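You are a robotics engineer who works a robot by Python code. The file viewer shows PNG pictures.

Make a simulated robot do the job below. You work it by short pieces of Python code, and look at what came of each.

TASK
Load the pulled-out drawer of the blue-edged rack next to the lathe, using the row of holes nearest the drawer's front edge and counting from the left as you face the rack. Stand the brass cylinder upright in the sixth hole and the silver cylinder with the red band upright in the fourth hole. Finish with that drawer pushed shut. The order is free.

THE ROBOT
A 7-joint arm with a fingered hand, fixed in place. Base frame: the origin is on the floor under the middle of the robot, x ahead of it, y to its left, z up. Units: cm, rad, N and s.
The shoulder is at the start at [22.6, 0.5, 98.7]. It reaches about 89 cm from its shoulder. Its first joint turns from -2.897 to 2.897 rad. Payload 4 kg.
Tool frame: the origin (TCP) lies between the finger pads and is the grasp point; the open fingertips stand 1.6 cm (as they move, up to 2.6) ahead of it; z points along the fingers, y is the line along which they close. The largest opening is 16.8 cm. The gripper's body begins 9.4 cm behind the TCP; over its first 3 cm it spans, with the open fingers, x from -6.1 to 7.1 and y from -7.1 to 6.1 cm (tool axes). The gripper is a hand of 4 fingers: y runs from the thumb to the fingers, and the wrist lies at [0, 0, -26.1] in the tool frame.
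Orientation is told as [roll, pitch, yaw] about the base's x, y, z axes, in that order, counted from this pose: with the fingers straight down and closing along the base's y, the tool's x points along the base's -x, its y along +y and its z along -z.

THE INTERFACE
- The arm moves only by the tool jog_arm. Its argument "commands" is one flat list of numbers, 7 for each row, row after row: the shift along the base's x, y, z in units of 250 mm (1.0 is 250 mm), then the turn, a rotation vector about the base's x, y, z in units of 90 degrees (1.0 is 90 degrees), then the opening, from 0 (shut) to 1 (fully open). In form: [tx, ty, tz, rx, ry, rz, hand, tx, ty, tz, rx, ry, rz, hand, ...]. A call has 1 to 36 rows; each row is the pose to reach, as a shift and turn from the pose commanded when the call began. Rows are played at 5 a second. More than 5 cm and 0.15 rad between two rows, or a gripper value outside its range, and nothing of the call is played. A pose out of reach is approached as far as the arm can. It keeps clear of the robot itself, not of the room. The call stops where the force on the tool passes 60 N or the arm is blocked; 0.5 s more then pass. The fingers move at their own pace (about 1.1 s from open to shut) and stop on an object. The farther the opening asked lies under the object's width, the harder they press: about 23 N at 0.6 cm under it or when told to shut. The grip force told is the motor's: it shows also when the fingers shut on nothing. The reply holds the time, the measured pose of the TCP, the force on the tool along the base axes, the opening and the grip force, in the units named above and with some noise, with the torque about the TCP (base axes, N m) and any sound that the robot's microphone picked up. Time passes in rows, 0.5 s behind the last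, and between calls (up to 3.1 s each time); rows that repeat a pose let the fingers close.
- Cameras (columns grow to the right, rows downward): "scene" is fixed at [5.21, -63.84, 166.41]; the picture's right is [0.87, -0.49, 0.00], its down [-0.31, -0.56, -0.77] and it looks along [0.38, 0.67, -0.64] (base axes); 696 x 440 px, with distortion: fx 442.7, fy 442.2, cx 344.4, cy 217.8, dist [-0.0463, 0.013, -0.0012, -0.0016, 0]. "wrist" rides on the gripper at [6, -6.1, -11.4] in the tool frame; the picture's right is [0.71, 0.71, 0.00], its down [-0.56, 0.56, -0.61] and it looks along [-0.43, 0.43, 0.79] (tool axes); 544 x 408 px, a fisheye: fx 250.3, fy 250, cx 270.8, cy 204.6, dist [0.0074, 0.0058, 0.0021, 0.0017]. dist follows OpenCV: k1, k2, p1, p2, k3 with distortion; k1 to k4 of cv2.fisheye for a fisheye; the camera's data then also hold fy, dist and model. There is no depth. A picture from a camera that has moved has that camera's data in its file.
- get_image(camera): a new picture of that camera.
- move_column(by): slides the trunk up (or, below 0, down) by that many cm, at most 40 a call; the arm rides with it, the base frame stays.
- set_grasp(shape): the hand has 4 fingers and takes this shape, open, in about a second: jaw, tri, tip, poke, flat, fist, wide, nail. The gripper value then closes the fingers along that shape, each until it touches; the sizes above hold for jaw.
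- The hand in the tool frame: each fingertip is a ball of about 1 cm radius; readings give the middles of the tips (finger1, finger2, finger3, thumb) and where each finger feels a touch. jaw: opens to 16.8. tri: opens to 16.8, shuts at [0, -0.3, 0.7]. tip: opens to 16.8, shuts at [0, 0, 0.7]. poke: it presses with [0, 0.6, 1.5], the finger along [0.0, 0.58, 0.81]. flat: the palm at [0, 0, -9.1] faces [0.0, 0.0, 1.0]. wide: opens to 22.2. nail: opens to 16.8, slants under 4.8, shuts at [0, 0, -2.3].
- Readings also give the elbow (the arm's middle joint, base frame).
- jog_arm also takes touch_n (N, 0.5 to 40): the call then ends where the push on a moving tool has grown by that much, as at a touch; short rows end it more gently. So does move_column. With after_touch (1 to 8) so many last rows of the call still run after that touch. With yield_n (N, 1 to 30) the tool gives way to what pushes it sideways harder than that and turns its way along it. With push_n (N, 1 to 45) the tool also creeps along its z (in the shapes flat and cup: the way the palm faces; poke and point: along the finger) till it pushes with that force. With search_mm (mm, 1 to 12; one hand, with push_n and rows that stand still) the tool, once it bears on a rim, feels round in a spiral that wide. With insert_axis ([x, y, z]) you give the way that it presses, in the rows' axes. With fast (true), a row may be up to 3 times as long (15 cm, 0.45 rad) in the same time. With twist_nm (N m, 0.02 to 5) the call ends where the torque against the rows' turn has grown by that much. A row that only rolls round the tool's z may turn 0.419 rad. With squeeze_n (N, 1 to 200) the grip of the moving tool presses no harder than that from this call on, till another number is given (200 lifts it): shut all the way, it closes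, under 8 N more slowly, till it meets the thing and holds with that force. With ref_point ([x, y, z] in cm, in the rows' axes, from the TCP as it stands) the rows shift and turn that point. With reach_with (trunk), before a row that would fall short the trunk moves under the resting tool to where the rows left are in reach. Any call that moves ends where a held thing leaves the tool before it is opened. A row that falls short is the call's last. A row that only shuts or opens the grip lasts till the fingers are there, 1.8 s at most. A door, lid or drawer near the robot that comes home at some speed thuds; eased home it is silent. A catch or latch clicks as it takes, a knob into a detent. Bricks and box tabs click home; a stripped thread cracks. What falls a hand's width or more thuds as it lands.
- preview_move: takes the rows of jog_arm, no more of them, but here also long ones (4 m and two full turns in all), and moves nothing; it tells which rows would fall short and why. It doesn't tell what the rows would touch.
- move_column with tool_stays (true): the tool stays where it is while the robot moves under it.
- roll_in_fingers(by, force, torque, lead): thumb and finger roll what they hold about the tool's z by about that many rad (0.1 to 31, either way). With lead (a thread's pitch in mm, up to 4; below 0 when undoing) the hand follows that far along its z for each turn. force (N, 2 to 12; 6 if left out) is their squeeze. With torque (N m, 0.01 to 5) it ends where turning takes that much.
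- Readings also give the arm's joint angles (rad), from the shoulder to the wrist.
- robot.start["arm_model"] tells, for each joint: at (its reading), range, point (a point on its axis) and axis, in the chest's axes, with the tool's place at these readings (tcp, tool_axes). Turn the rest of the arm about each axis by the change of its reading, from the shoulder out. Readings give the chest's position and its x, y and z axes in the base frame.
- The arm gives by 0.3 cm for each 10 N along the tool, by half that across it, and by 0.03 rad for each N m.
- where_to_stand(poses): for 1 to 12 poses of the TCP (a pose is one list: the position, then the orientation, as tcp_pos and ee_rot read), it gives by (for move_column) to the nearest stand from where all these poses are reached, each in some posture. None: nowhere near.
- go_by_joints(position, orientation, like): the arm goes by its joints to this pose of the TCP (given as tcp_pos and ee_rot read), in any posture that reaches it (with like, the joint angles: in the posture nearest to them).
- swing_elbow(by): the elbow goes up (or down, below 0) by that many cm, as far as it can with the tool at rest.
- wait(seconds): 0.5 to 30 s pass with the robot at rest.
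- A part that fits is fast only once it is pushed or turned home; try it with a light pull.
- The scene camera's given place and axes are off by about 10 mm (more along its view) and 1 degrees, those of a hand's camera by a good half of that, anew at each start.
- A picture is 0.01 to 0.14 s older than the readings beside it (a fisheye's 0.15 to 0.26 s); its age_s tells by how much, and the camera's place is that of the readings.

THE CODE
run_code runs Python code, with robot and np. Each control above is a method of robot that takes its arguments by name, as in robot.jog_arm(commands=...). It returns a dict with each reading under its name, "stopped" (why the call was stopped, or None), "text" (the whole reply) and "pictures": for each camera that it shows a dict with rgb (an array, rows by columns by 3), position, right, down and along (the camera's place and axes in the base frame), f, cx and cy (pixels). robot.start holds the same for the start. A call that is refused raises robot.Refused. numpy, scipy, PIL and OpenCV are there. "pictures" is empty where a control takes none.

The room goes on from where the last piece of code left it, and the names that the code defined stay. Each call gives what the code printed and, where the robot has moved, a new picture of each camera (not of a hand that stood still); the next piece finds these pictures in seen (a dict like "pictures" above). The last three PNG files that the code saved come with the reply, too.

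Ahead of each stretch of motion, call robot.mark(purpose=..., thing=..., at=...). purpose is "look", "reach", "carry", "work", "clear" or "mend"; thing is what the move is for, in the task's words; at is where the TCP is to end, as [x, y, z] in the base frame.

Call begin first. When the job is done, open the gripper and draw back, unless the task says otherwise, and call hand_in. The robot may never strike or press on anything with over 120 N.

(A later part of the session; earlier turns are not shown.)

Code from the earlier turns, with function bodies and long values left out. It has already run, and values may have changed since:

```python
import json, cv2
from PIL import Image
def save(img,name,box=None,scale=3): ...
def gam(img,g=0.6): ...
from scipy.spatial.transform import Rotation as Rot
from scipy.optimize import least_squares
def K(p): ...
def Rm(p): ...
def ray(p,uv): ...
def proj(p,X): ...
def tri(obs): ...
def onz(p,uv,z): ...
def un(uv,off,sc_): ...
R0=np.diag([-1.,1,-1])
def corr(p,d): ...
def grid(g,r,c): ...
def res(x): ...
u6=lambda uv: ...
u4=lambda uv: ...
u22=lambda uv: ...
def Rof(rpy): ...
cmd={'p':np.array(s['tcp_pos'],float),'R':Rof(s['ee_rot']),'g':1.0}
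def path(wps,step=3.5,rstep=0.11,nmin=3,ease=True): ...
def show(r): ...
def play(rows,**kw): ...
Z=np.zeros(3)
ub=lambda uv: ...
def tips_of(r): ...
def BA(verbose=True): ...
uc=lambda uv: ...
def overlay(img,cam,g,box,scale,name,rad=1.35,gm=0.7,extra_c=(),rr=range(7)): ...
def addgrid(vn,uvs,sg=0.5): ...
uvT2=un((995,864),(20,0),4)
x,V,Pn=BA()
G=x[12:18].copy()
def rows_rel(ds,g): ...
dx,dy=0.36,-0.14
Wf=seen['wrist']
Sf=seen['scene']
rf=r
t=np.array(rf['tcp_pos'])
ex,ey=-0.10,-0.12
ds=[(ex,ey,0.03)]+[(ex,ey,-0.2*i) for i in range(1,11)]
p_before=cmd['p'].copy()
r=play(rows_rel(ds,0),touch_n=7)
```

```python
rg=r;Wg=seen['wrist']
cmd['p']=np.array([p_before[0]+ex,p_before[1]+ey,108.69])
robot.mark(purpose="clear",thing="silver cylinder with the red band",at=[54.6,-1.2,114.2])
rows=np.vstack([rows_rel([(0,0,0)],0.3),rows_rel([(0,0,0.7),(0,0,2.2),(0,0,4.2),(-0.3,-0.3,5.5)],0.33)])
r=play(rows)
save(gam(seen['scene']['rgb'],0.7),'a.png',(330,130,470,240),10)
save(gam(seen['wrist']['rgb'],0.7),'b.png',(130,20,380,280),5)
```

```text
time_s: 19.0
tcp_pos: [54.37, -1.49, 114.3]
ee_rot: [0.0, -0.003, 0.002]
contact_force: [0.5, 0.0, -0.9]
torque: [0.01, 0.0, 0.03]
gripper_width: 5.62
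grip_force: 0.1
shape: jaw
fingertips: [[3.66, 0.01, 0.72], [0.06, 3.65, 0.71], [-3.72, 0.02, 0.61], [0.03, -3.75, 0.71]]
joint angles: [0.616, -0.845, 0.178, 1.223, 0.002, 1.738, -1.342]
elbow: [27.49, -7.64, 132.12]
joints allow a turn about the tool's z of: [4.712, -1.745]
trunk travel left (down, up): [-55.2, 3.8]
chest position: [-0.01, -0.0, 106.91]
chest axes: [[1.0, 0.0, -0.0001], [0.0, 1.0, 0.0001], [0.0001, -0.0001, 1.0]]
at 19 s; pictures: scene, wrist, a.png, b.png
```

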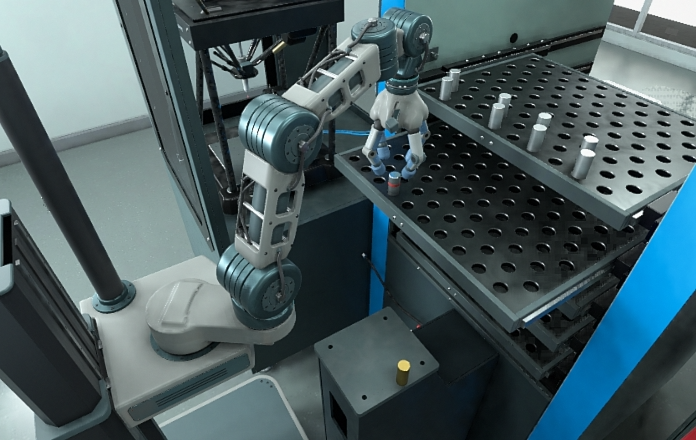

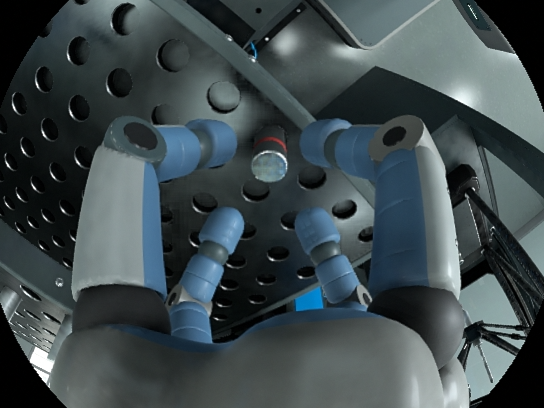

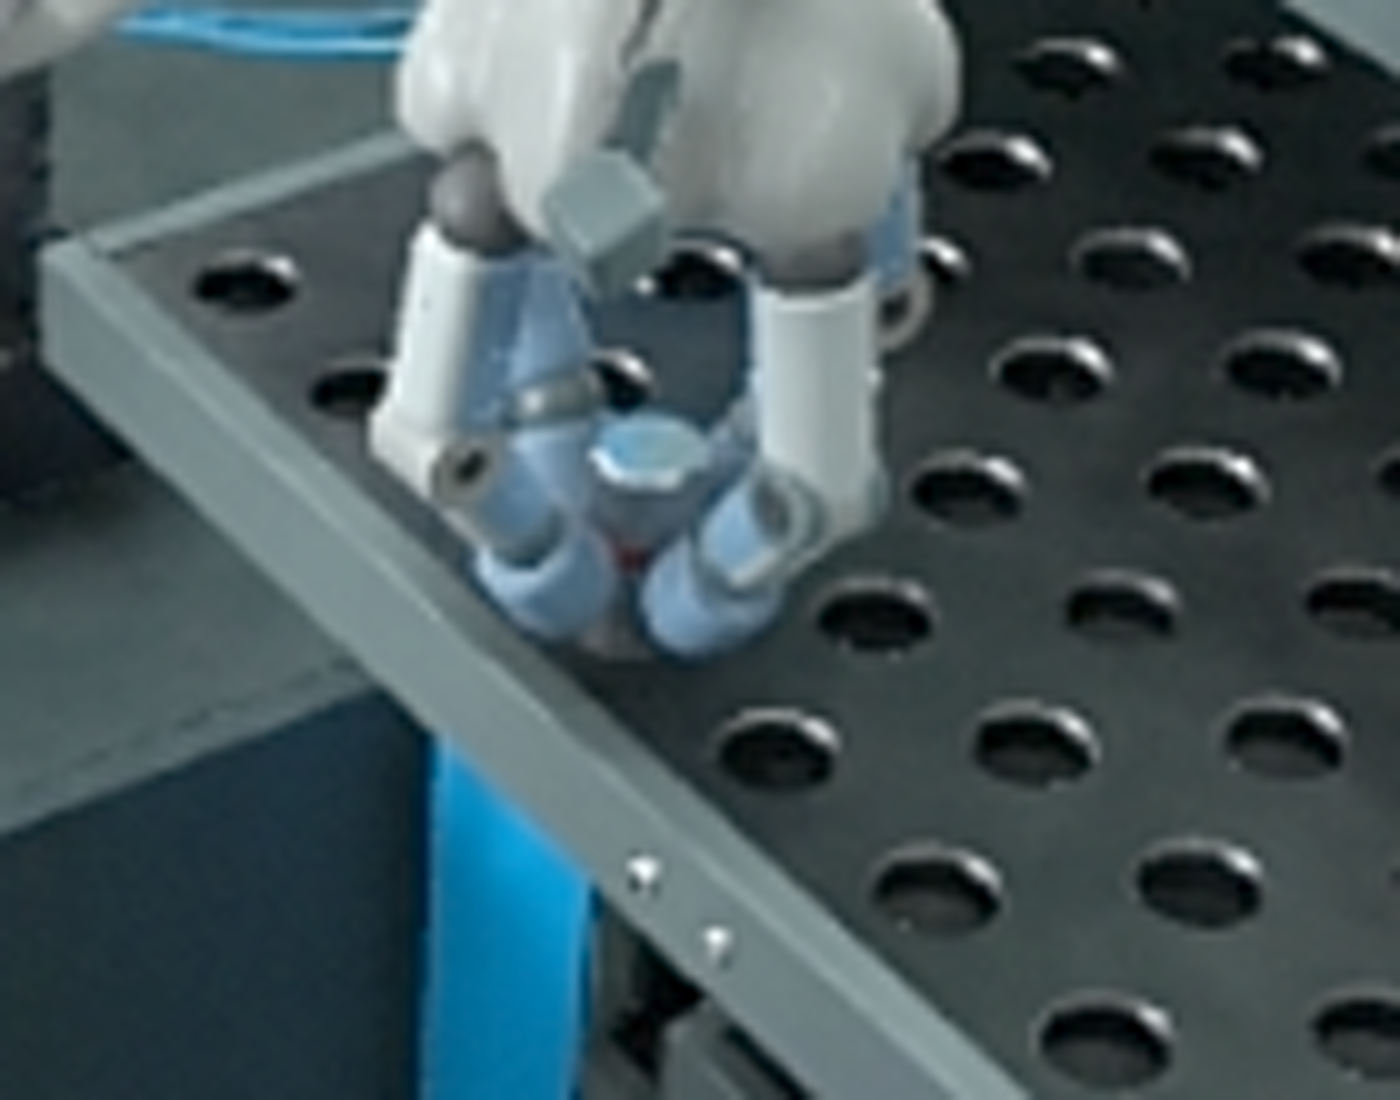

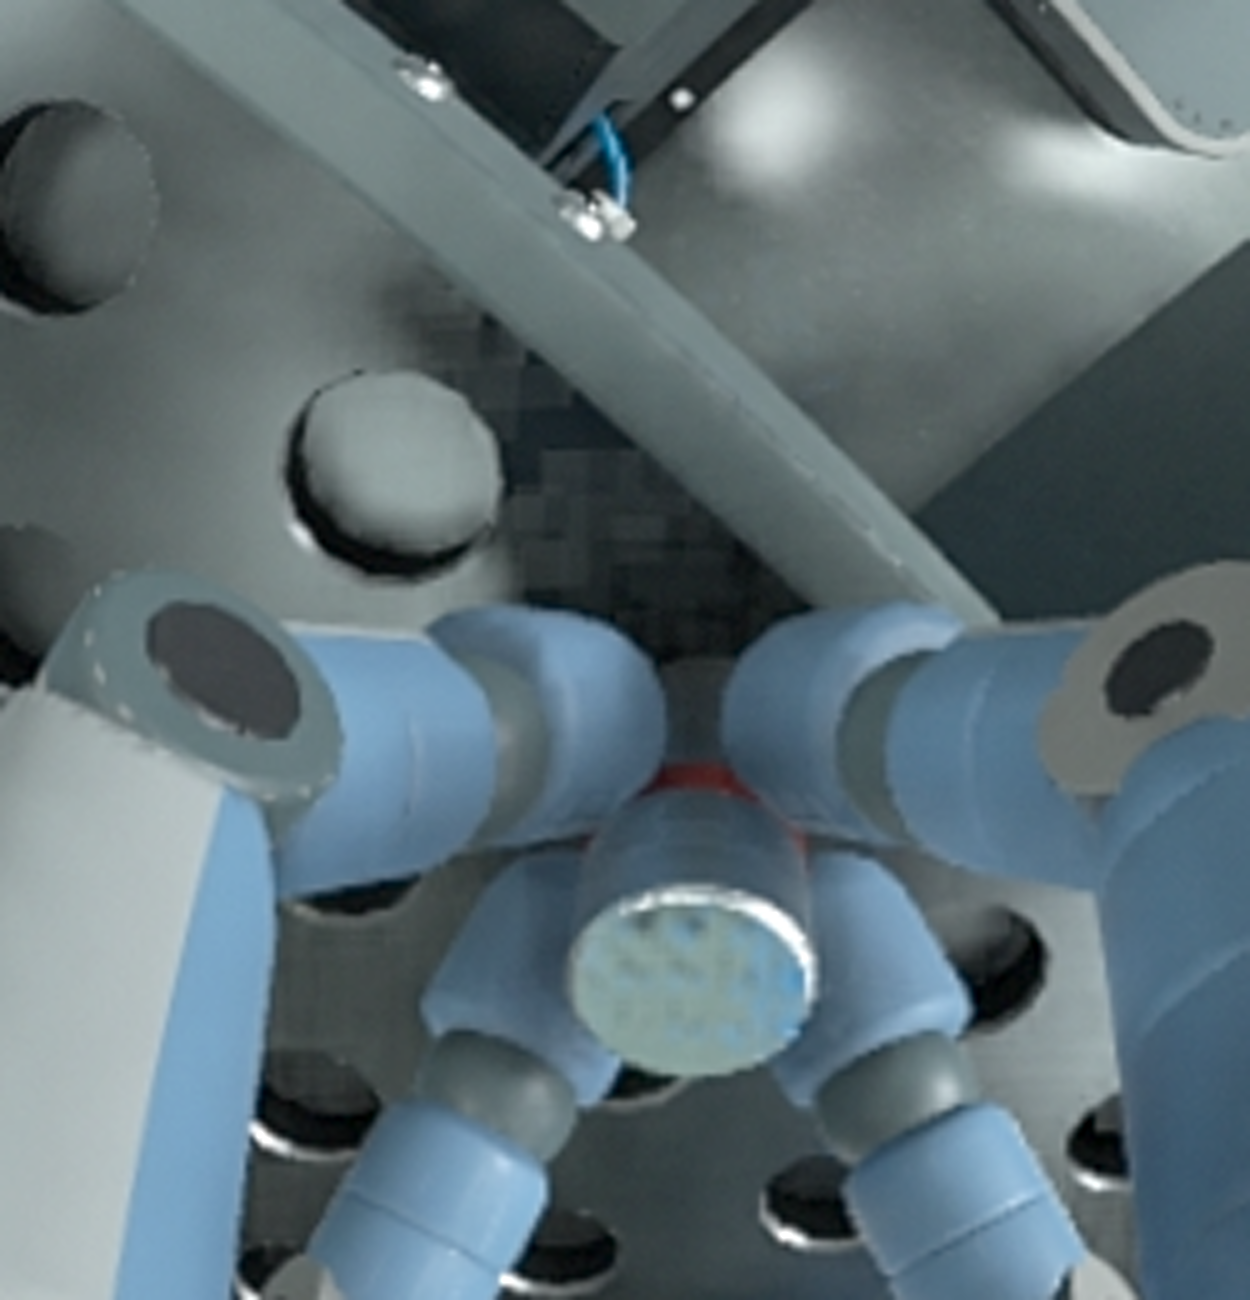

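```python
Wh=seen['wrist'];rh=r
off=np.array([0.16,-0.14,0.03])
B=np.array([Pn['brT'][0],Pn['brT'][1],82.77])
T=B+off
rows=path([((48,-9,114),Z,0.35),((41.6,-20,107),Z,0.38),((T[0],T[1]+0.3,94),Z,0.38),((T[0],T[1],87),Z,0.35),(T,Z,0.28)])
print(np.c_[rows[:,:3]*25+cmd['p'],rows[:,6]])
pv=robot.preview_move(commands=[float(v) for v in rows.ravel()])['text'];print(pv)
if 'every row is in reach' in pv:
    robot.mark(purpose="reach",thing="brass cylinder",at=[float(v) for v in B])
    r=play(rows)
```

```text
[[ 53.63  -2.44 114.19   0.33]
 [ 51.92  -4.25 114.16   0.34]
 [ 49.81  -6.65 114.1    0.34]
 [ 47.95  -9.07 114.     0.35]
 [ 46.19 -11.58 113.38   0.36]
 [ 44.47 -14.19 111.99   0.37]
 [ 42.98 -16.71 110.12   0.37]
 [ 41.92 -18.98 108.05   0.38]
 [ 41.4  -20.92 105.97   0.38]
 [ 41.01 -22.88 103.46   0.38]
 [ 40.71 -24.71 100.59   0.38]
 [ 40.5  -26.13  97.52   0.38]
 [ 40.41 -26.91  94.44   0.38]
 [ 40.41 -27.13  91.32   0.37]
 [ 40.41 -27.24  88.08   0.36]
 [ 40.41 -27.25  85.36   0.33]
 [ 40.41 -27.25  83.6    0.3 ]
 [ 40.41 -27.25  82.8    0.28]]
every row is in reach
fingertips at the last pose, as now bent (base frame): [[36.7, -27.2, 82.0], [40.4, -23.5, 82.1], [44.1, -27.2, 82.0], [40.4, -30.9, 82.0]]
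time_s: 23.1
tcp_pos: [40.48, -27.07, 82.68]
ee_rot: [0.0, -0.001, 0.0]
contact_force: [-0.3, 0.0, 0.7]
torque: [0.0, 0.02, 0.01]
gripper_width: 4.62
grip_force: 0.1
shape: jaw
fingertips: [[3.12, -0.05, 0.65], [-0.06, 3.11, 0.64], [-3.13, 0.05, 0.56], [0.03, -3.13, 0.67]]
joint angles: [1.23, -0.853, 0.333, 2.21, 0.0, 0.599, -1.946]
elbow: [22.74, -19.91, 130.39]
joints allow a turn about the tool's z of: [5.411, -1.047]
trunk travel left (down, up): [-55.2, 3.8]
chest position: [-0.02, 0.01, 106.91]
chest axes: [[1.0, 0.0, 0.0001], [0.0, 1.0, 0.0], [-0.0001, 0.0, 1.0]]
at 23 s; pictures: scene, wrist
```

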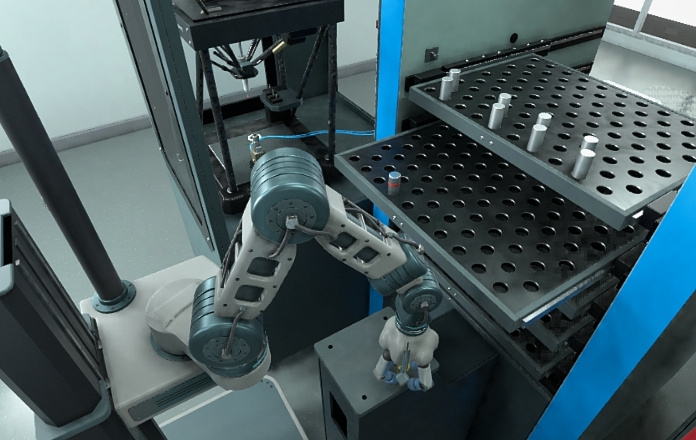

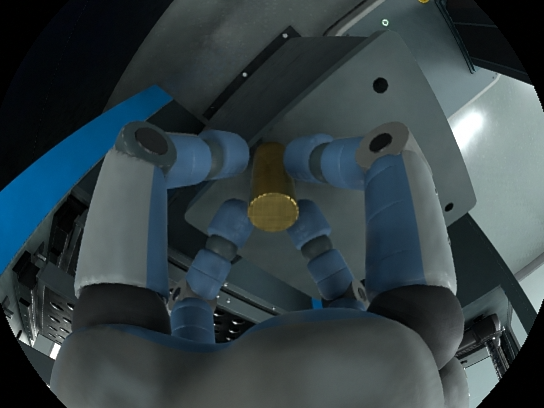

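```python
Wi=seen['wrist'];ri=r
save(gam(Wi['rgb'],0.6),'a.png',(200,110,340,260),9)
overlay(seen['scene']['rgb'],V['S'],G,(330,130,470,240),10,'b.png',rad=1.33,rr=[0],extra_c=[(grid(G,0,3)+[0,0,4.7],1.25)])
```

```text
at 23 s; pictures: a.png, b.png
```

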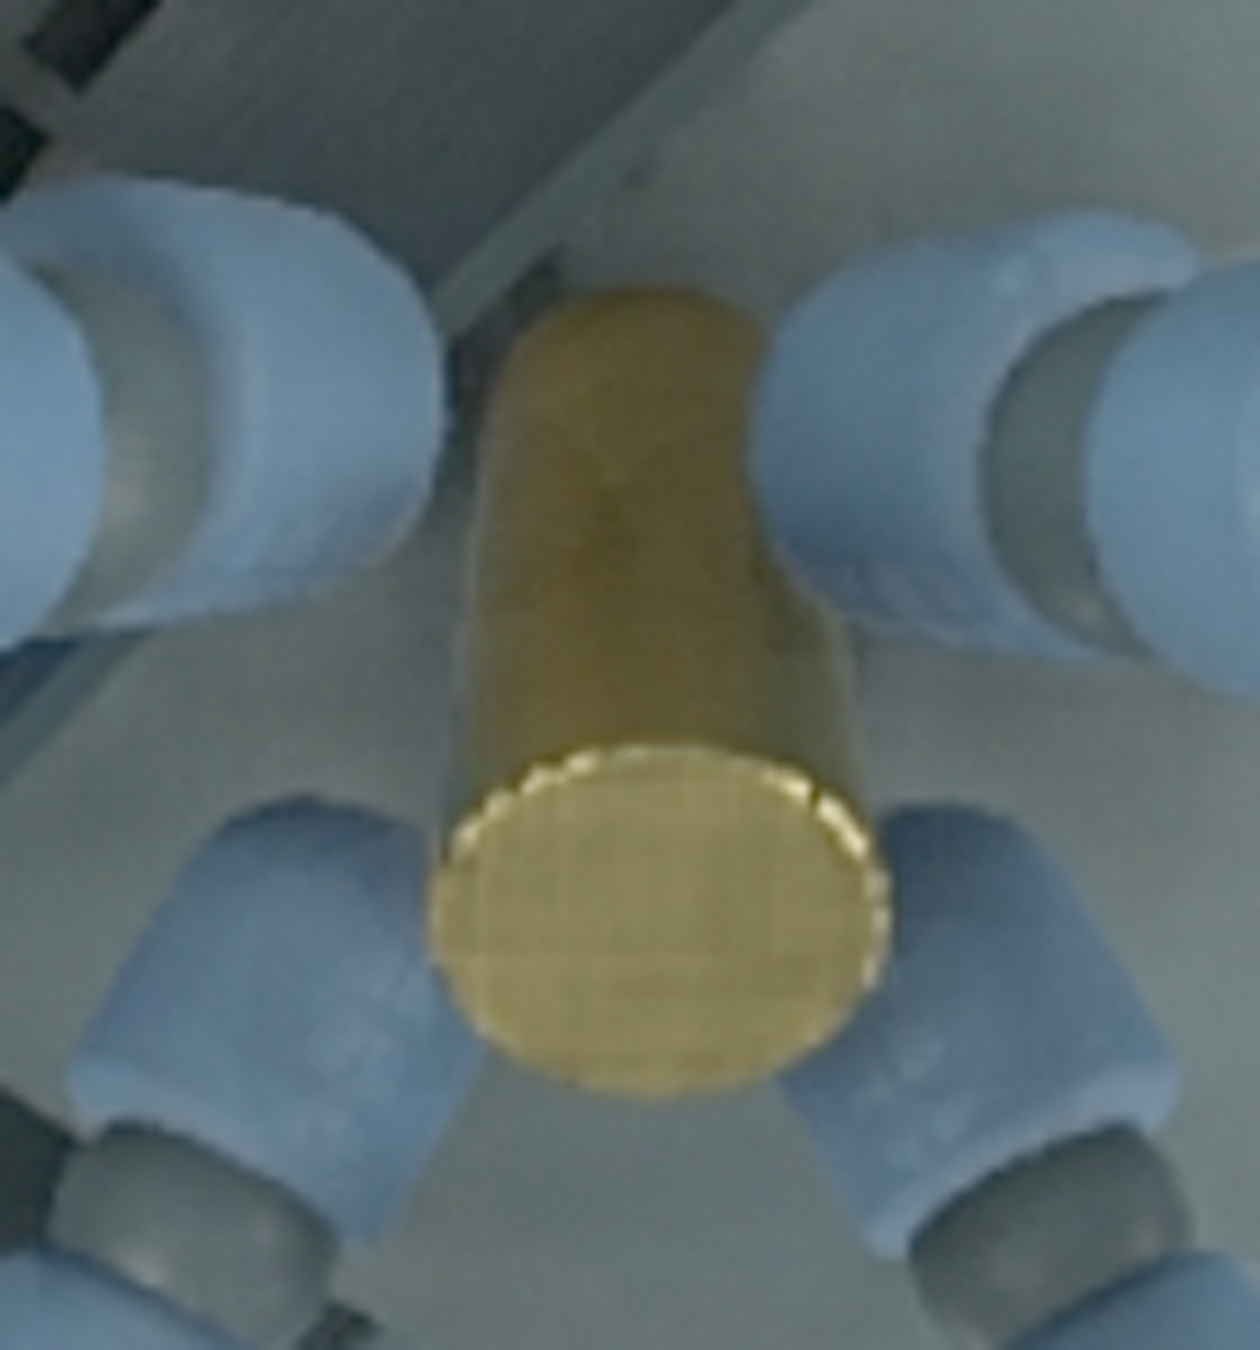

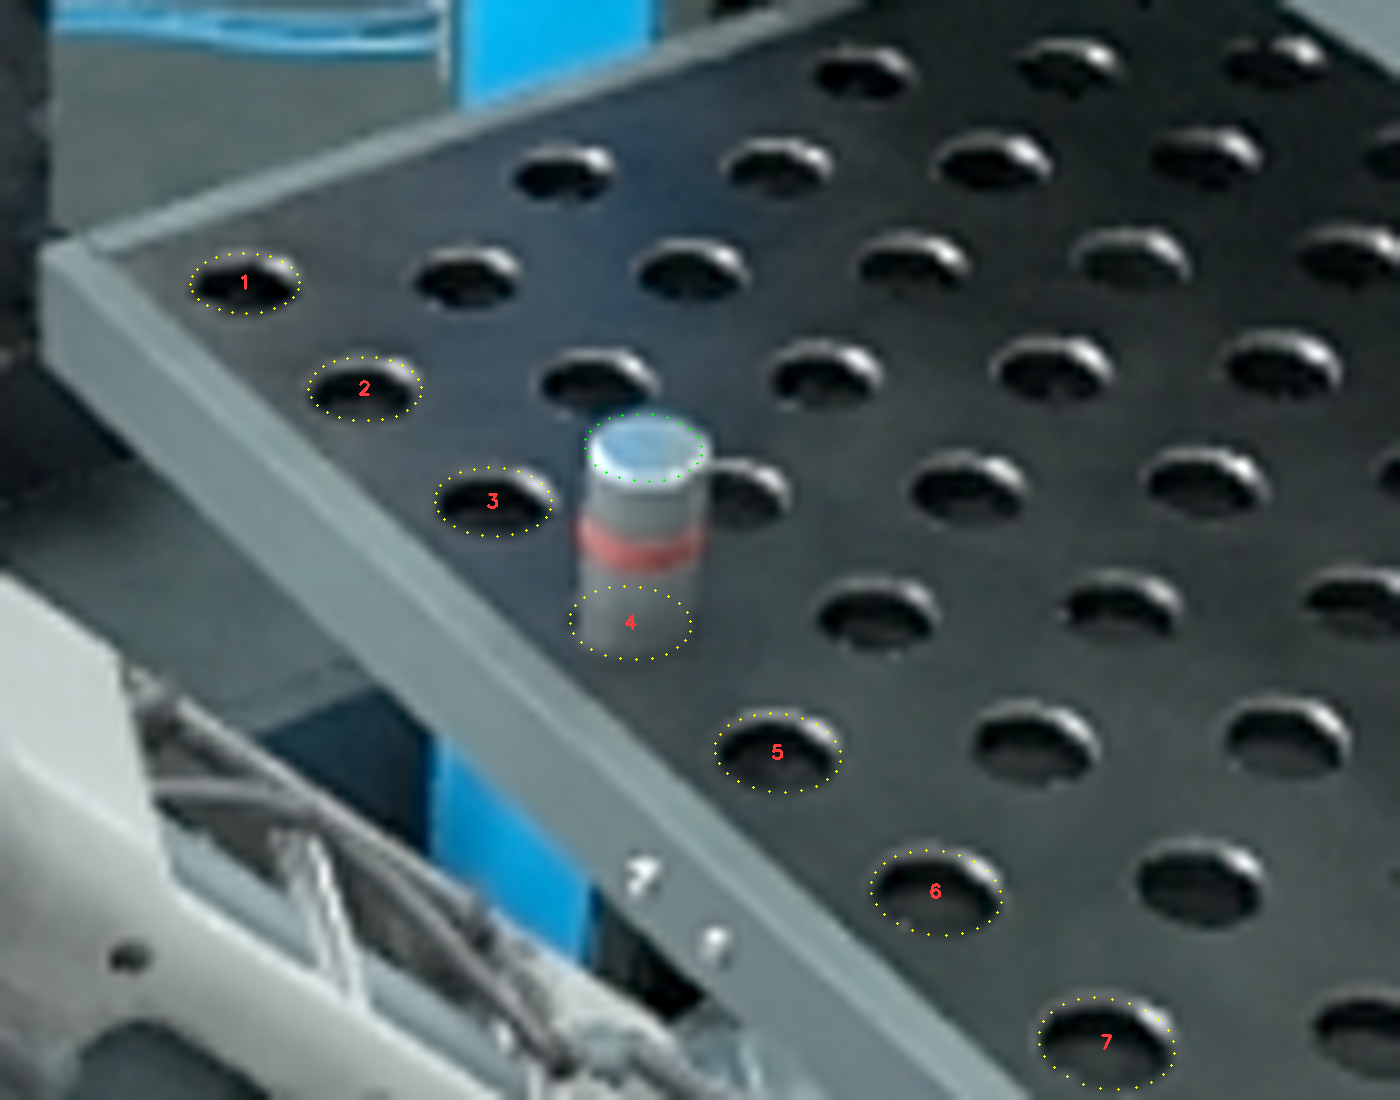

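```python
uv=un((660,918),(200,110),9)
Wic=corr(Wi,x[6:12]);zt=Pn['brT'][2]
d=onz(Wic,uv,zt)[0]-onz(Wic,uvT2,Wi['position'][2]-11.4+1.82)[0];print(d)
r=play(np.vstack([rows_rel([(-0.32,-0.05,0.06)],0.22),rows_rel([(-0.32,-0.05,0.06)],0.0)]),squeeze_n=20)
```

```text
[-0.38 -0.06  0.05]
time_s: 25.6
tcp_pos: [40.15, -27.23, 82.89]
ee_rot: [0.0, -0.001, 0.0]
contact_force: [0.0, -0.5, -0.5]
torque: [0.0, -0.01, 0.02]
gripper_width: 2.27
grip_force: 20.4
shape: jaw
fingertips: [[1.81, 0.01, 0.63], [0.05, 2.01, 0.63], [-1.87, 0.04, 0.56], [0.03, -1.85, 0.49]]
touch: [[1.11, -0.03, 0.58], [-0.02, 1.32, 0.6], [-1.28, 0.01, 0.58], [0.0, -1.12, 0.41]]
joint angles: [1.237, -0.853, 0.325, 2.217, 0.0, 0.602, -1.953]
elbow: [22.37, -20.0, 130.18]
joints allow a turn about the tool's z of: [5.411, -1.047]
trunk travel left (down, up): [-55.2, 3.8]
chest position: [-0.0, -0.0, 106.91]
chest axes: [[1.0, 0.0, -0.0001], [0.0, 1.0, 0.0001], [0.0001, -0.0001, 1.0]]
at 26 s; pictures: scene, wrist
```

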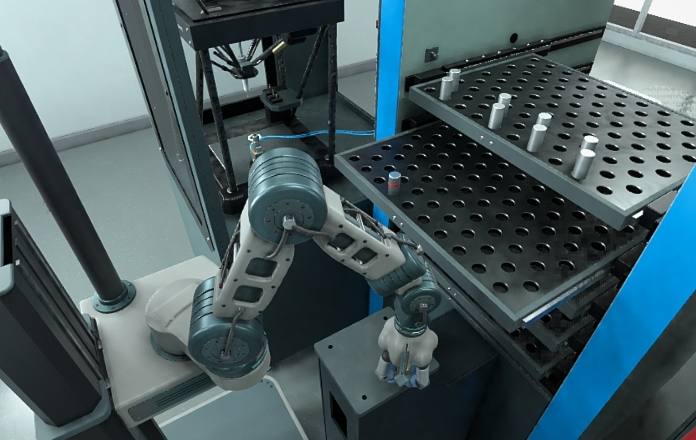

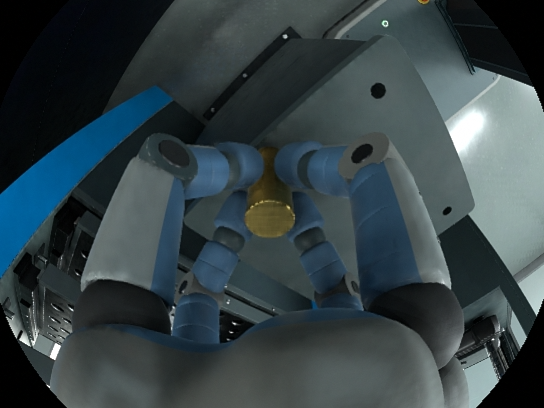

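```python
Wj=seen['wrist'];rj=r
h6=grid(G,0,5);T=np.array([54.6+0.1,-11.85-0.1,111.4])
rows=path([((40.1,-27.2,90),Z,0),((41.2,-24.5,104),Z,0),((46,-18.5,113.3),Z,0),((52.3,-13.4,113.8),Z,0),(T,Z,0)])
print(np.c_[rows[:,:3]*25+cmd['p'],rows[:,6]])
pv=robot.preview_move(commands=[float(v) for v in rows.ravel()])['text'];print(pv)
if 'every row is in reach' in pv:
    robot.mark(purpose="carry",thing="brass cylinder",at=[54.6,-11.85,108.8])
    r=play(rows)
```

```text
[[ 40.09 -27.3   84.02   0.  ]
 [ 40.09 -27.27  86.5    0.  ]
 [ 40.1  -27.21  89.78   0.  ]
 [ 40.17 -26.98  93.1    0.  ]
 [ 40.36 -26.46  96.45   0.  ]
 [ 40.65 -25.73  99.73   0.  ]
 [ 41.03 -24.87 102.82   0.  ]
 [ 41.58 -23.84 105.81   0.  ]
 [ 42.66 -22.34 109.06   0.  ]
 [ 44.16 -20.52 111.83   0.  ]
 [ 45.88 -18.62 113.27   0.  ]
 [ 48.16 -16.53 113.59   0.  ]
 [ 50.96 -14.35 113.77   0.  ]
 [ 53.02 -12.93 113.51   0.  ]
 [ 54.19 -12.23 112.14   0.  ]
 [ 54.7  -11.95 111.4    0.  ]]
every row is in reach
fingertips at the last pose, as now bent (base frame): [[52.9, -11.9, 110.7], [54.7, -9.9, 110.7], [56.6, -11.9, 110.7], [54.7, -13.7, 110.8]]
time_s: 29.3
tcp_pos: [54.6, -12.02, 111.5]
ee_rot: [0.0, -0.001, 0.0]
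contact_force: [0.9, 0.3, -1.5]
torque: [-0.02, 0.01, -0.02]
gripper_width: 2.27
grip_force: 20.2
shape: jaw
fingertips: [[1.81, 0.01, 0.63], [0.05, 2.01, 0.63], [-1.87, 0.04, 0.56], [0.03, -1.85, 0.49]]
touch: [[1.23, -0.02, 0.58], [0.03, 1.3, 0.52], [-1.35, -0.03, 0.59], [0.01, -1.09, 0.49]]
joint angles: [0.757, -0.74, 0.18, 1.323, -0.002, 1.639, -1.587]
elbow: [26.24, -11.41, 132.0]
joints allow a turn about the tool's z of: [4.887, -1.571]
trunk travel left (down, up): [-55.2, 3.8]
chest position: [-0.0, -0.0, 106.92]
chest axes: [[1.0, 0.0, -0.0001], [0.0, 1.0, 0.0001], [0.0001, -0.0001, 1.0]]
at 29 s; pictures: scene, wrist
```

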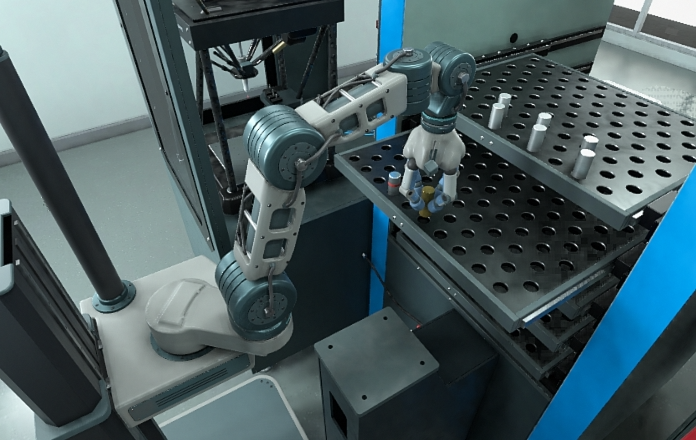

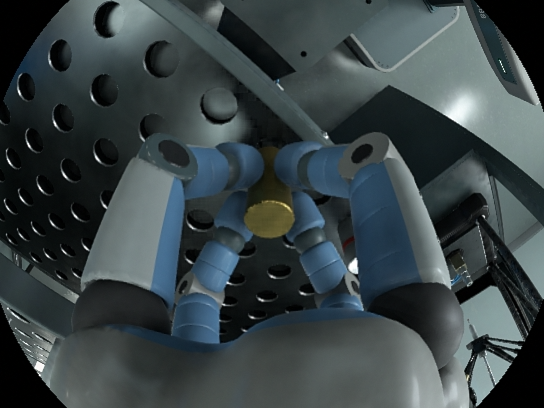

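```python
Wk=seen['wrist'];Sk=seen['scene'];rk=r
t=np.array(rk['tcp_pos'])
save(gam(Wk['rgb'],0.55),'a.png',(70,0,320,250),6)
save(gam(Wg['rgb'],0.55),'b.png',(50,0,300,250),6)
a=gam(Wg['rgb'],0.55)[130:245,235:305];b=gam(Wk['rgb'],0.55)[130:245,235:305]
cS=cv2.resize(gam(Sk['rgb'],0.6)[175:232,400:450],None,fx=18,fy=18,interpolation=cv2.INTER_CUBIC)
ab=cv2.resize(np.concatenate([a,b],1),None,fx=9,fy=9,interpolation=cv2.INTER_CUBIC)
th=np.linspace(0,2*np.pi,24,endpoint=False);circ=np.c_[np.cos(th),np.sin(th),0*th]
for X,rd_,col in[(h6,1.33,(255,255,0)),(np.r_[h6[:2],t[2]-4.1],1.25,(0,255,0))]:
    for u in (proj(V['S'],X+rd_*circ)-np.array([400,175])+0.5)*18-0.5: cv2.circle(cS,(int(u[0]),int(u[1])),2,col,-1)
Image.fromarray(np.concatenate([ab[:1026],cS],1)).save('c.png')
```

```text
at 29 s; pictures: a.png, b.png
```

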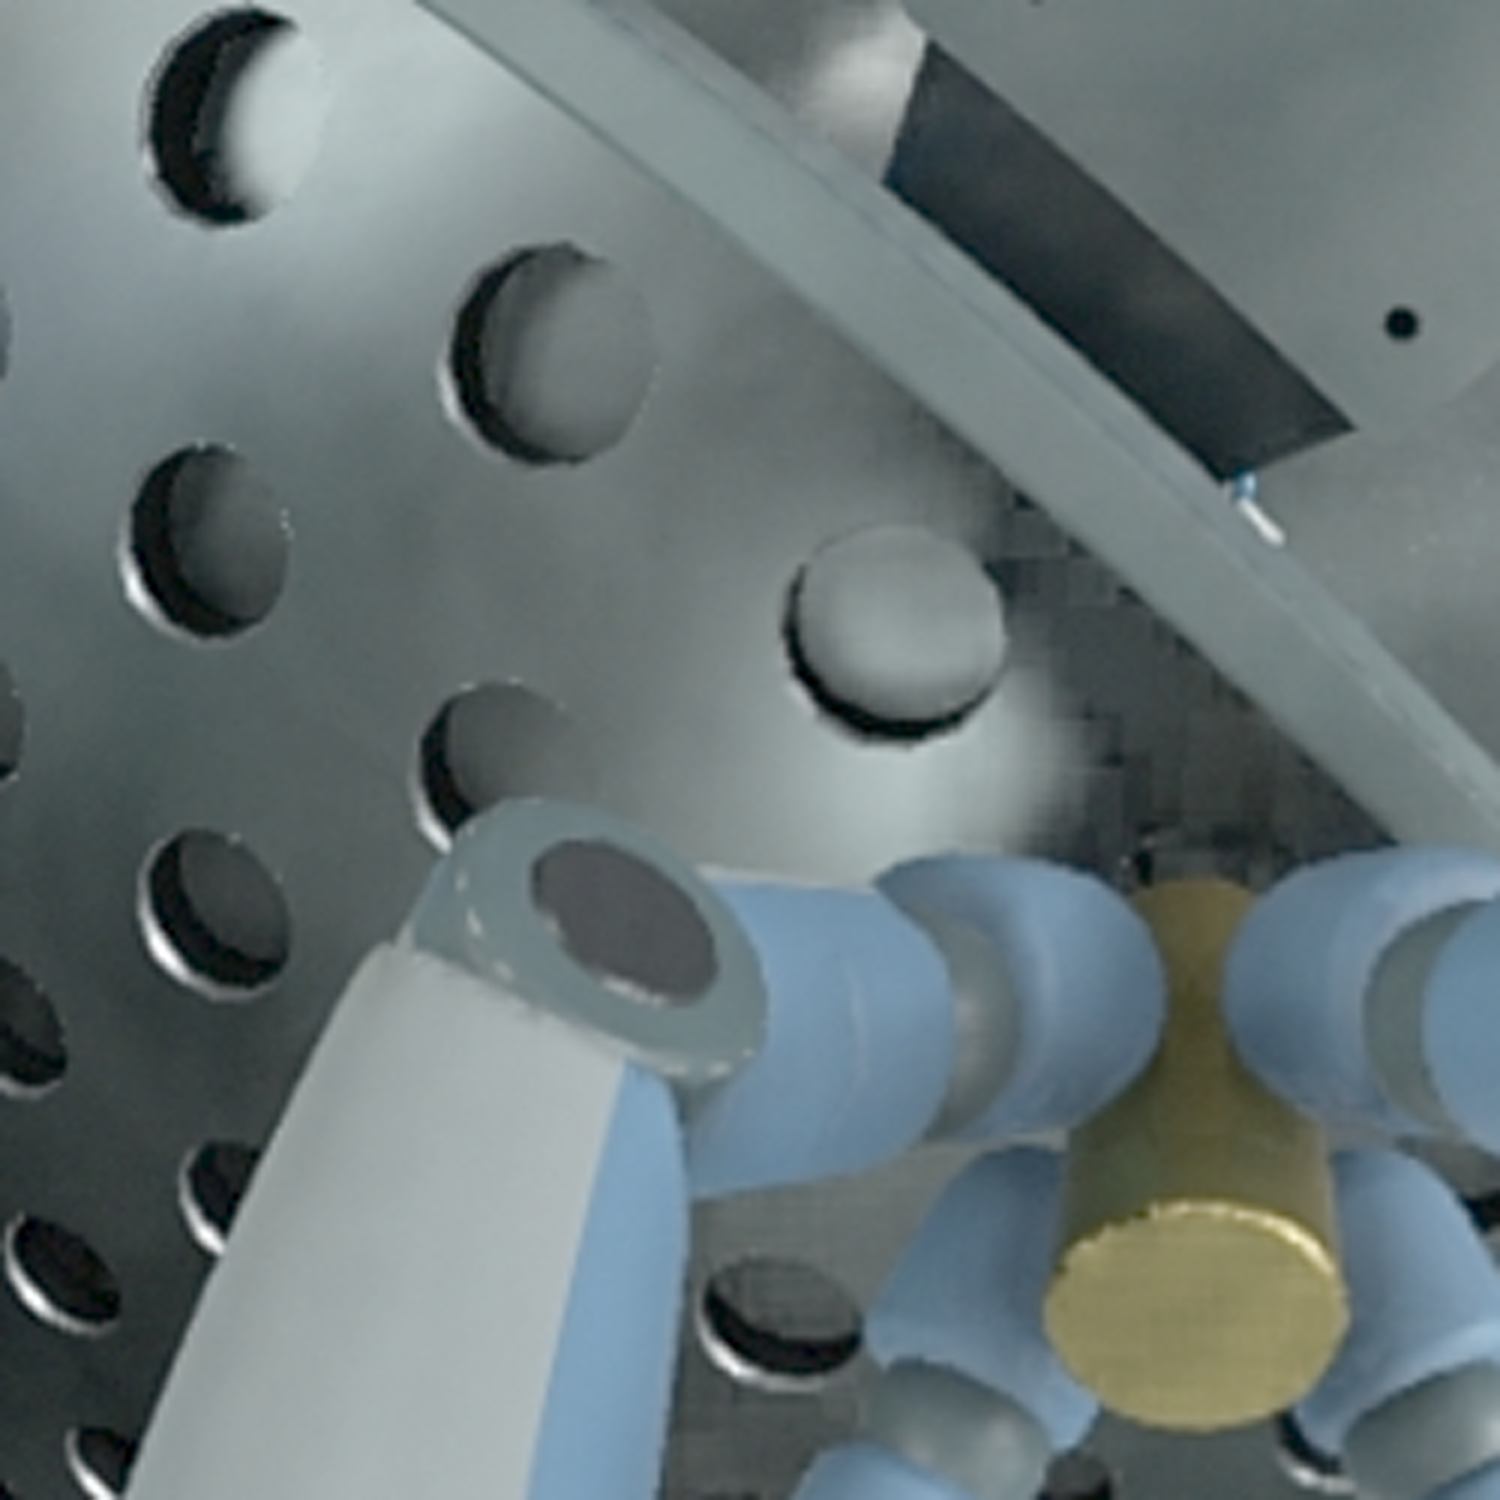

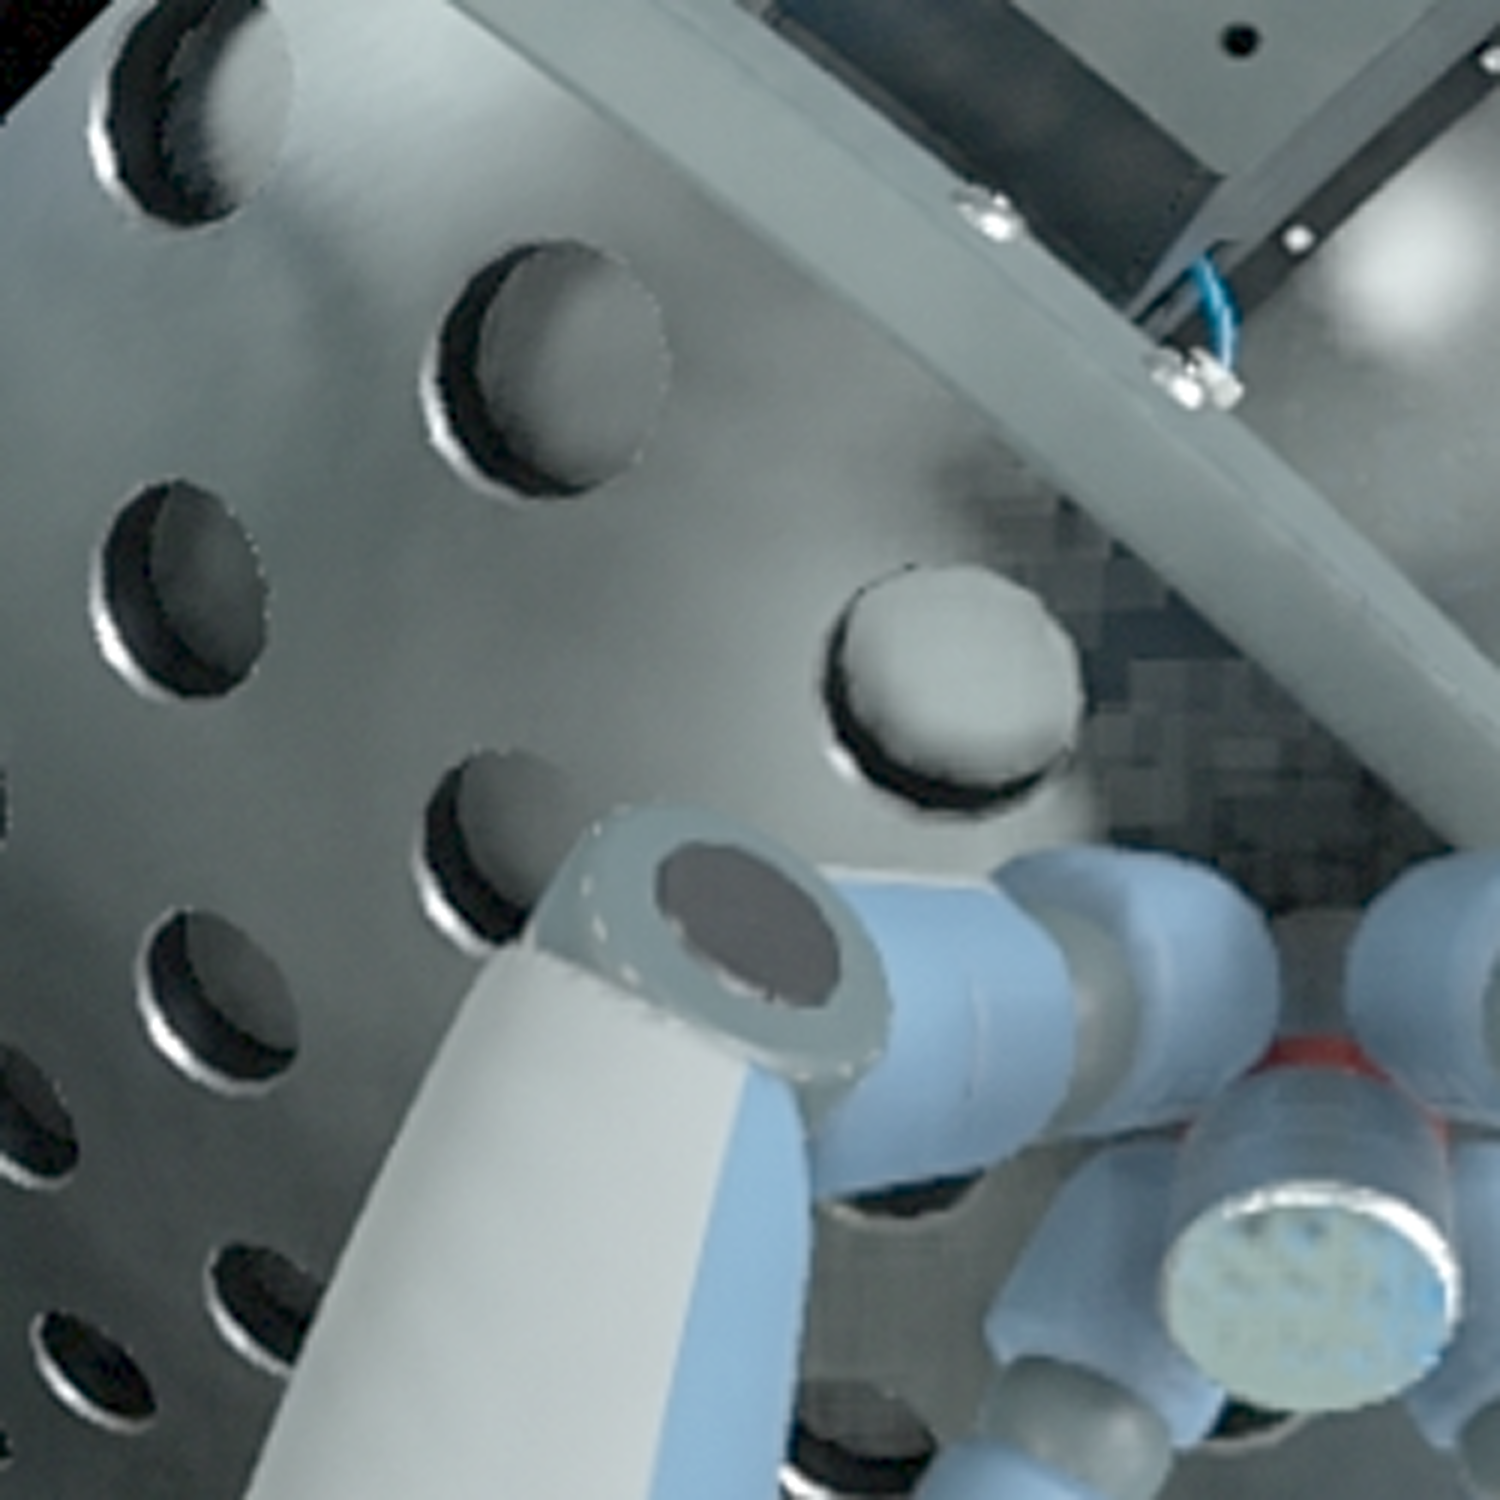

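```python
keys=[(r_,c) for r_ in range(9) for c in range(10)]
def pnp(W,uvs):
    cam=corr(W,x[6:12]);pp=proj(cam,[grid(G,*k) for k in keys])
    ks=[keys[np.linalg.norm(pp-uv,axis=1).argmin()] for uv in uvs];X=[grid(G,*k) for k in ks]
    o=least_squares(lambda d:np.r_[((proj(corr(cam,d),X)-uvs)/0.4).ravel(),d[:3]/0.3,d[3:]/0.002],np.zeros(6))
    c=corr(cam,o.x);print(ks,'rms',np.sqrt(np.mean(o.fun[:-6]**2))*0.4,'shift',c['position']-cam['position'],np.degrees(o.x[3:]))
    return c
ck=pnp(Wk,un([(236,118),(548,355),(893,638),(205,545),(214,915),(64,1272),(780,1323)],(70,0),6))
cg=pnp(Wg,un([(544,370),(950,693),(180,592),(218,1003),(94,1369)],(50,0),6))
print('cam rel hole: brass',ck['position']-grid(G,0,5),'silver seated',cg['position']-grid(G,0,3))
ce=V['We'];print('We',ce['position']-grid(G,0,3))
# cylinder in each picture
for nm,c,top,bot,hz,bz,h in[('brass',ck,un((1196,1317),(70,0),6),un((1200,877),(70,0),6),1.78,-4.12,grid(G,0,5)),('silver hover',ce,uvT2,un((1330,1018),(80,0),7),1.82,-4.08,grid(G,0,3)),('silver seated',cg,un((1313,1297),(50,0),6),un((1315,912),(50,0),6),1.82,None,grid(G,0,3))]:
    z0=c['position'][2]-(corr(Wk,x[6:12])['position'][2]-Wk['position'][2])-11.4
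    tp=onz(c,top,z0+hz)[0];bt=onz(c,bot,z0+bz+0.08 if bz else G[2])[0]+np.array([1,1,0])*1.25/np.sqrt(2)
    print(nm,'z',z0,'top',tp-h,'foot',bt-h)
print(cmd['p'],rk['tcp_pos'])
```

```text
[(0, 8), (0, 7), (0, 6), (1, 7), (2, 7), (4, 7), (2, 5)] rms 0.30441189728880647 shift [ 0.03  0.06 -0.04] [ 0.07  0.02 -0.01]
[(0, 5), (0, 4), (1, 5), (2, 5), (4, 5)] rms 0.18109242910329332 shift [ 0.18  0.23 -0.13] [-0.02 -0.02  0.03]
cam rel hole: brass [-5.73 -6.04 17.13] silver seated [-5.62 -5.83 14.22]
We [-6.2  -5.72 18.14]
brass z 111.3950268148438 top [ 0.3  -0.03  7.34] foot [ 0.1  -0.18  1.52]
silver hover z 112.41263490181419 top [-0.36  0.07  8.39] foot [-0.46  0.09  2.57]
silver seated z 108.4866746912277 top [ 0.26 -0.02  4.47] foot [ 0.11 -0.15  0.  ]
[ 54.7  -11.95 111.4 ] [54.6, -12.02, 111.5]
at 29 s; pictures: none, as the robot has not moved
```

```python
dx,dy=-0.11,0.06
ds=[(dx,dy,-0.5),(dx,dy,-1.0)]+[(dx,dy,-1.0-0.22*i) for i in range(1,13)]
p_before=cmd['p'].copy()
r=play(rows_rel(ds,0),touch_n=7)
```

```text
time_s: 32.5
tcp_pos: [54.56, -11.7, 108.62]
ee_rot: [0.0, -0.001, 0.002]
contact_force: [-0.5, -0.2, -2.0]
torque: [0.05, -0.02, -0.01]
gripper_width: 2.25
grip_force: 20.3
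shape: jaw
fingertips: [[1.81, 0.01, 0.63], [0.05, 2.01, 0.63], [-1.87, 0.04, 0.56], [0.03, -1.85, 0.49]]
touch: [[1.2, -0.01, 0.56], [-0.02, 1.27, 0.59], [-1.27, 0.06, 0.6], [0.08, -1.09, 0.5]]
joint angles: [0.738, -0.721, 0.15, 1.457, -0.005, 1.534, -1.585]
elbow: [25.67, -11.1, 131.88]
joints allow a turn about the tool's z of: [4.887, -2.443]
trunk travel left (down, up): [-55.2, 3.8]
chest position: [-0.0, -0.0, 106.87]
chest axes: [[1.0, 0.0, -0.0001], [0.0, 1.0, 0.0001], [0.0001, -0.0001, 1.0]]
stopped in row 13: the force on the tool changed by as much as was asked; the commanded pose now lies on the row's line, as far along as the tool got
at 32 s; pictures: scene, wrist
```

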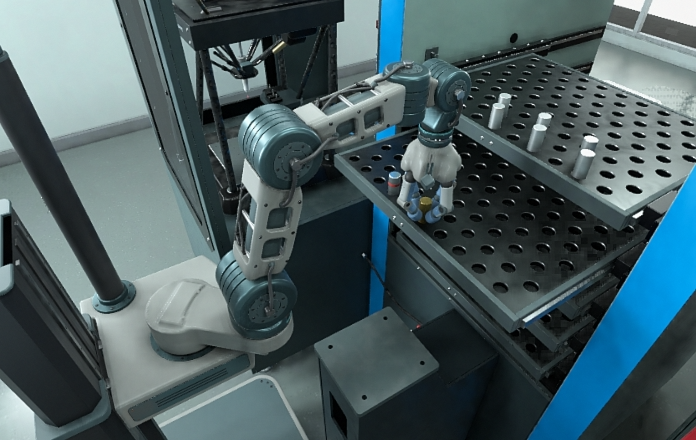

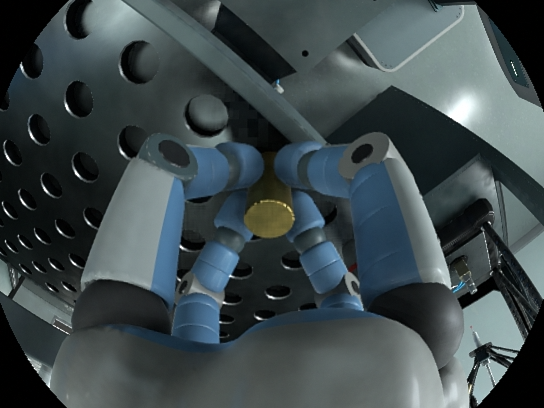

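```python
cmd['p']=np.array([p_before[0]+dx,p_before[1]+dy,108.62])
robot.mark(purpose="clear",thing="brass cylinder",at=[54.0,-11.8,114.0])
rows=np.vstack([rows_rel([(0,0,0)],0.28),rows_rel([(0,0,0.7),(0,0,2.2),(0,0,4.2),(-0.6,0,5.4)],0.28)])
r=play(rows)
def onx(p,uv,X):
    d=ray(p,uv);t=(X-p['position'][0])/d[:,0]
    return p['position']+d*t[:,None]
print('front face',onx(V['S'],un([(42,255),(44,358),(400,575),(400,705)],(330,130),10),51.0))
print('right end',onx(V['S'],u4([(778,890),(765,932)]),51.0))
print('upper drawer',onx(V['S'],u4([(1222,466),(1200,520)]),73.1),onx(V['S'],u22([(903,192),(901,218)]),73.1))
```

```text
time_s: 35.3
tcp_pos: [54.07, -11.85, 113.88]
ee_rot: [0.0, -0.001, 0.002]
contact_force: [0.7, -0.3, 0.2]
torque: [-0.01, 0.01, 0.03]
gripper_width: 4.66
grip_force: 0.1
shape: jaw
fingertips: [[3.27, 0.02, 0.59], [-0.07, 3.28, 0.71], [-3.25, 0.05, 0.54], [0.05, -3.25, 0.66]]
joint angles: [0.693, -0.656, 0.148, 1.278, 0.0, 1.717, -1.607]
elbow: [26.29, -10.98, 132.08]
joints allow a turn about the tool's z of: [4.887, -1.396]
trunk travel left (down, up): [-55.2, 3.8]
chest position: [-0.01, 0.01, 106.88]
chest axes: [[1.0, 0.0, 0.0], [0.0, 1.0, 0.0], [0.0, 0.0, 1.0]]
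front face [[ 51.    18.77 105.79]
 [ 51.    18.84 102.7 ]
 [ 51.     2.77 106.12]
 [ 51.     2.61 102.54]]
right end [[ 51.   -39.7  105.99]
 [ 51.   -39.87 103.29]]
upper drawer [[ 73.1  -39.42 118.36]
 [ 73.1  -39.64 115.54]] [[ 73.1   18.55 118.32]
 [ 73.1   18.5  115.19]]
at 35 s; pictures: scene, wrist
```

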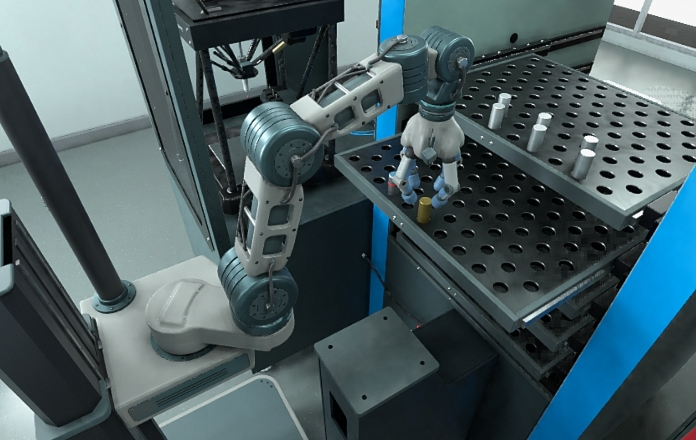

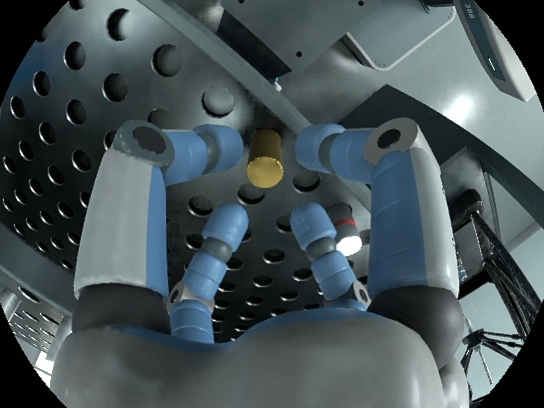

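```python
th_=np.radians(50);ry=lambda f:np.array([0,-th_*f,0])
yp=-13.5
rows=path([((50,-12.4,113.6),ry(0.25),0.18),((46.8,-13.2,109),ry(0.7),0.05),((47.3,yp,103.8),ry(1),0.0)],step=2.5,rstep=0.11)
print(np.c_[rows[:,:3]*25+cmd['p'],rows[:,4]*90,rows[:,6]])
push=np.repeat(rows[-1:],8,0);push[:,0]+=np.linspace(3,25,8)/25
print(robot.preview_move(commands=[float(v) for v in rows.ravel()])['text'])
print(robot.preview_move(commands=[float(v) for v in np.vstack([rows,push]).ravel()])['text'])
# clearance of tips and knuckles to the drawer's front and the brass cylinder
for rw in rows:
    p=cmd['p']+rw[:3]*25;R=Rot.from_rotvec(rw[3:6]*np.pi/2).as_matrix()@R0;a=max(1.3,1+8.4*rw[6])
    pts=[p+R@np.array(q) for sx,sy in[(1,0),(-1,0),(0,1),(0,-1)] for q in[(sx*a,sy*a,0.7),(sx*(a+1.7),sy*(a+1.7),-2),(sx*6,sy*6,-4.8)]]
    dbox=lambda q,x0,z0,z1:np.hypot(max(0,x0-q[0]),max(0,q[2]-z1,z0-q[2]))
    dc=lambda q:np.hypot(max(0,np.hypot(q[0]-54.6,q[1]+11.7)-1.25),max(0,q[2]-110.6))
    print(round(min(dbox(q,51,102.7,106.1) for q in pts)-1.2,1),round(min(dc(q) for q in pts)-1.2,1),end=' | ')
```

```text
[[ 53.23 -11.97 114.01  -2.     0.26]
 [ 51.7  -12.15 113.89  -6.29   0.23]
 [ 50.11 -12.38 113.63 -12.     0.18]
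 [ 48.94 -12.6  113.05 -17.71   0.15]
 [ 47.88 -12.82 111.96 -23.43   0.11]
 [ 47.11 -13.03 110.55 -29.14   0.08]
 [ 46.8  -13.2  109.04 -34.86   0.05]
 [ 46.83 -13.33 107.33 -40.57   0.03]
 [ 46.97 -13.43 105.59 -45.43   0.01]
 [ 47.17 -13.48 104.37 -48.57   0.  ]
 [ 47.3  -13.5  103.8  -50.     0.  ]]
every row is in reach
fingertips at the last pose, as now bent (base frame): [[45.6, -13.4, 100.8], [47.8, -10.1, 103.2], [49.8, -13.4, 105.8], [47.8, -16.7, 103.2]]
every row is in reach
fingertips at the last pose, as now bent (base frame): [[70.6, -13.4, 100.8], [72.8, -10.1, 103.2], [74.8, -13.4, 105.8], [72.8, -16.7, 103.2]]
6.0 1.7 | 5.9 1.7 | 5.7 1.8 | 5.4 2.1 | 4.7 2.7 | 3.9 3.4 | 2.9 4.0 | 1.9 4.1 | 1.4 4.0 | 1.2 3.9 | 1.1 3.7 |
at 35 s; pictures: scene, wrist
```

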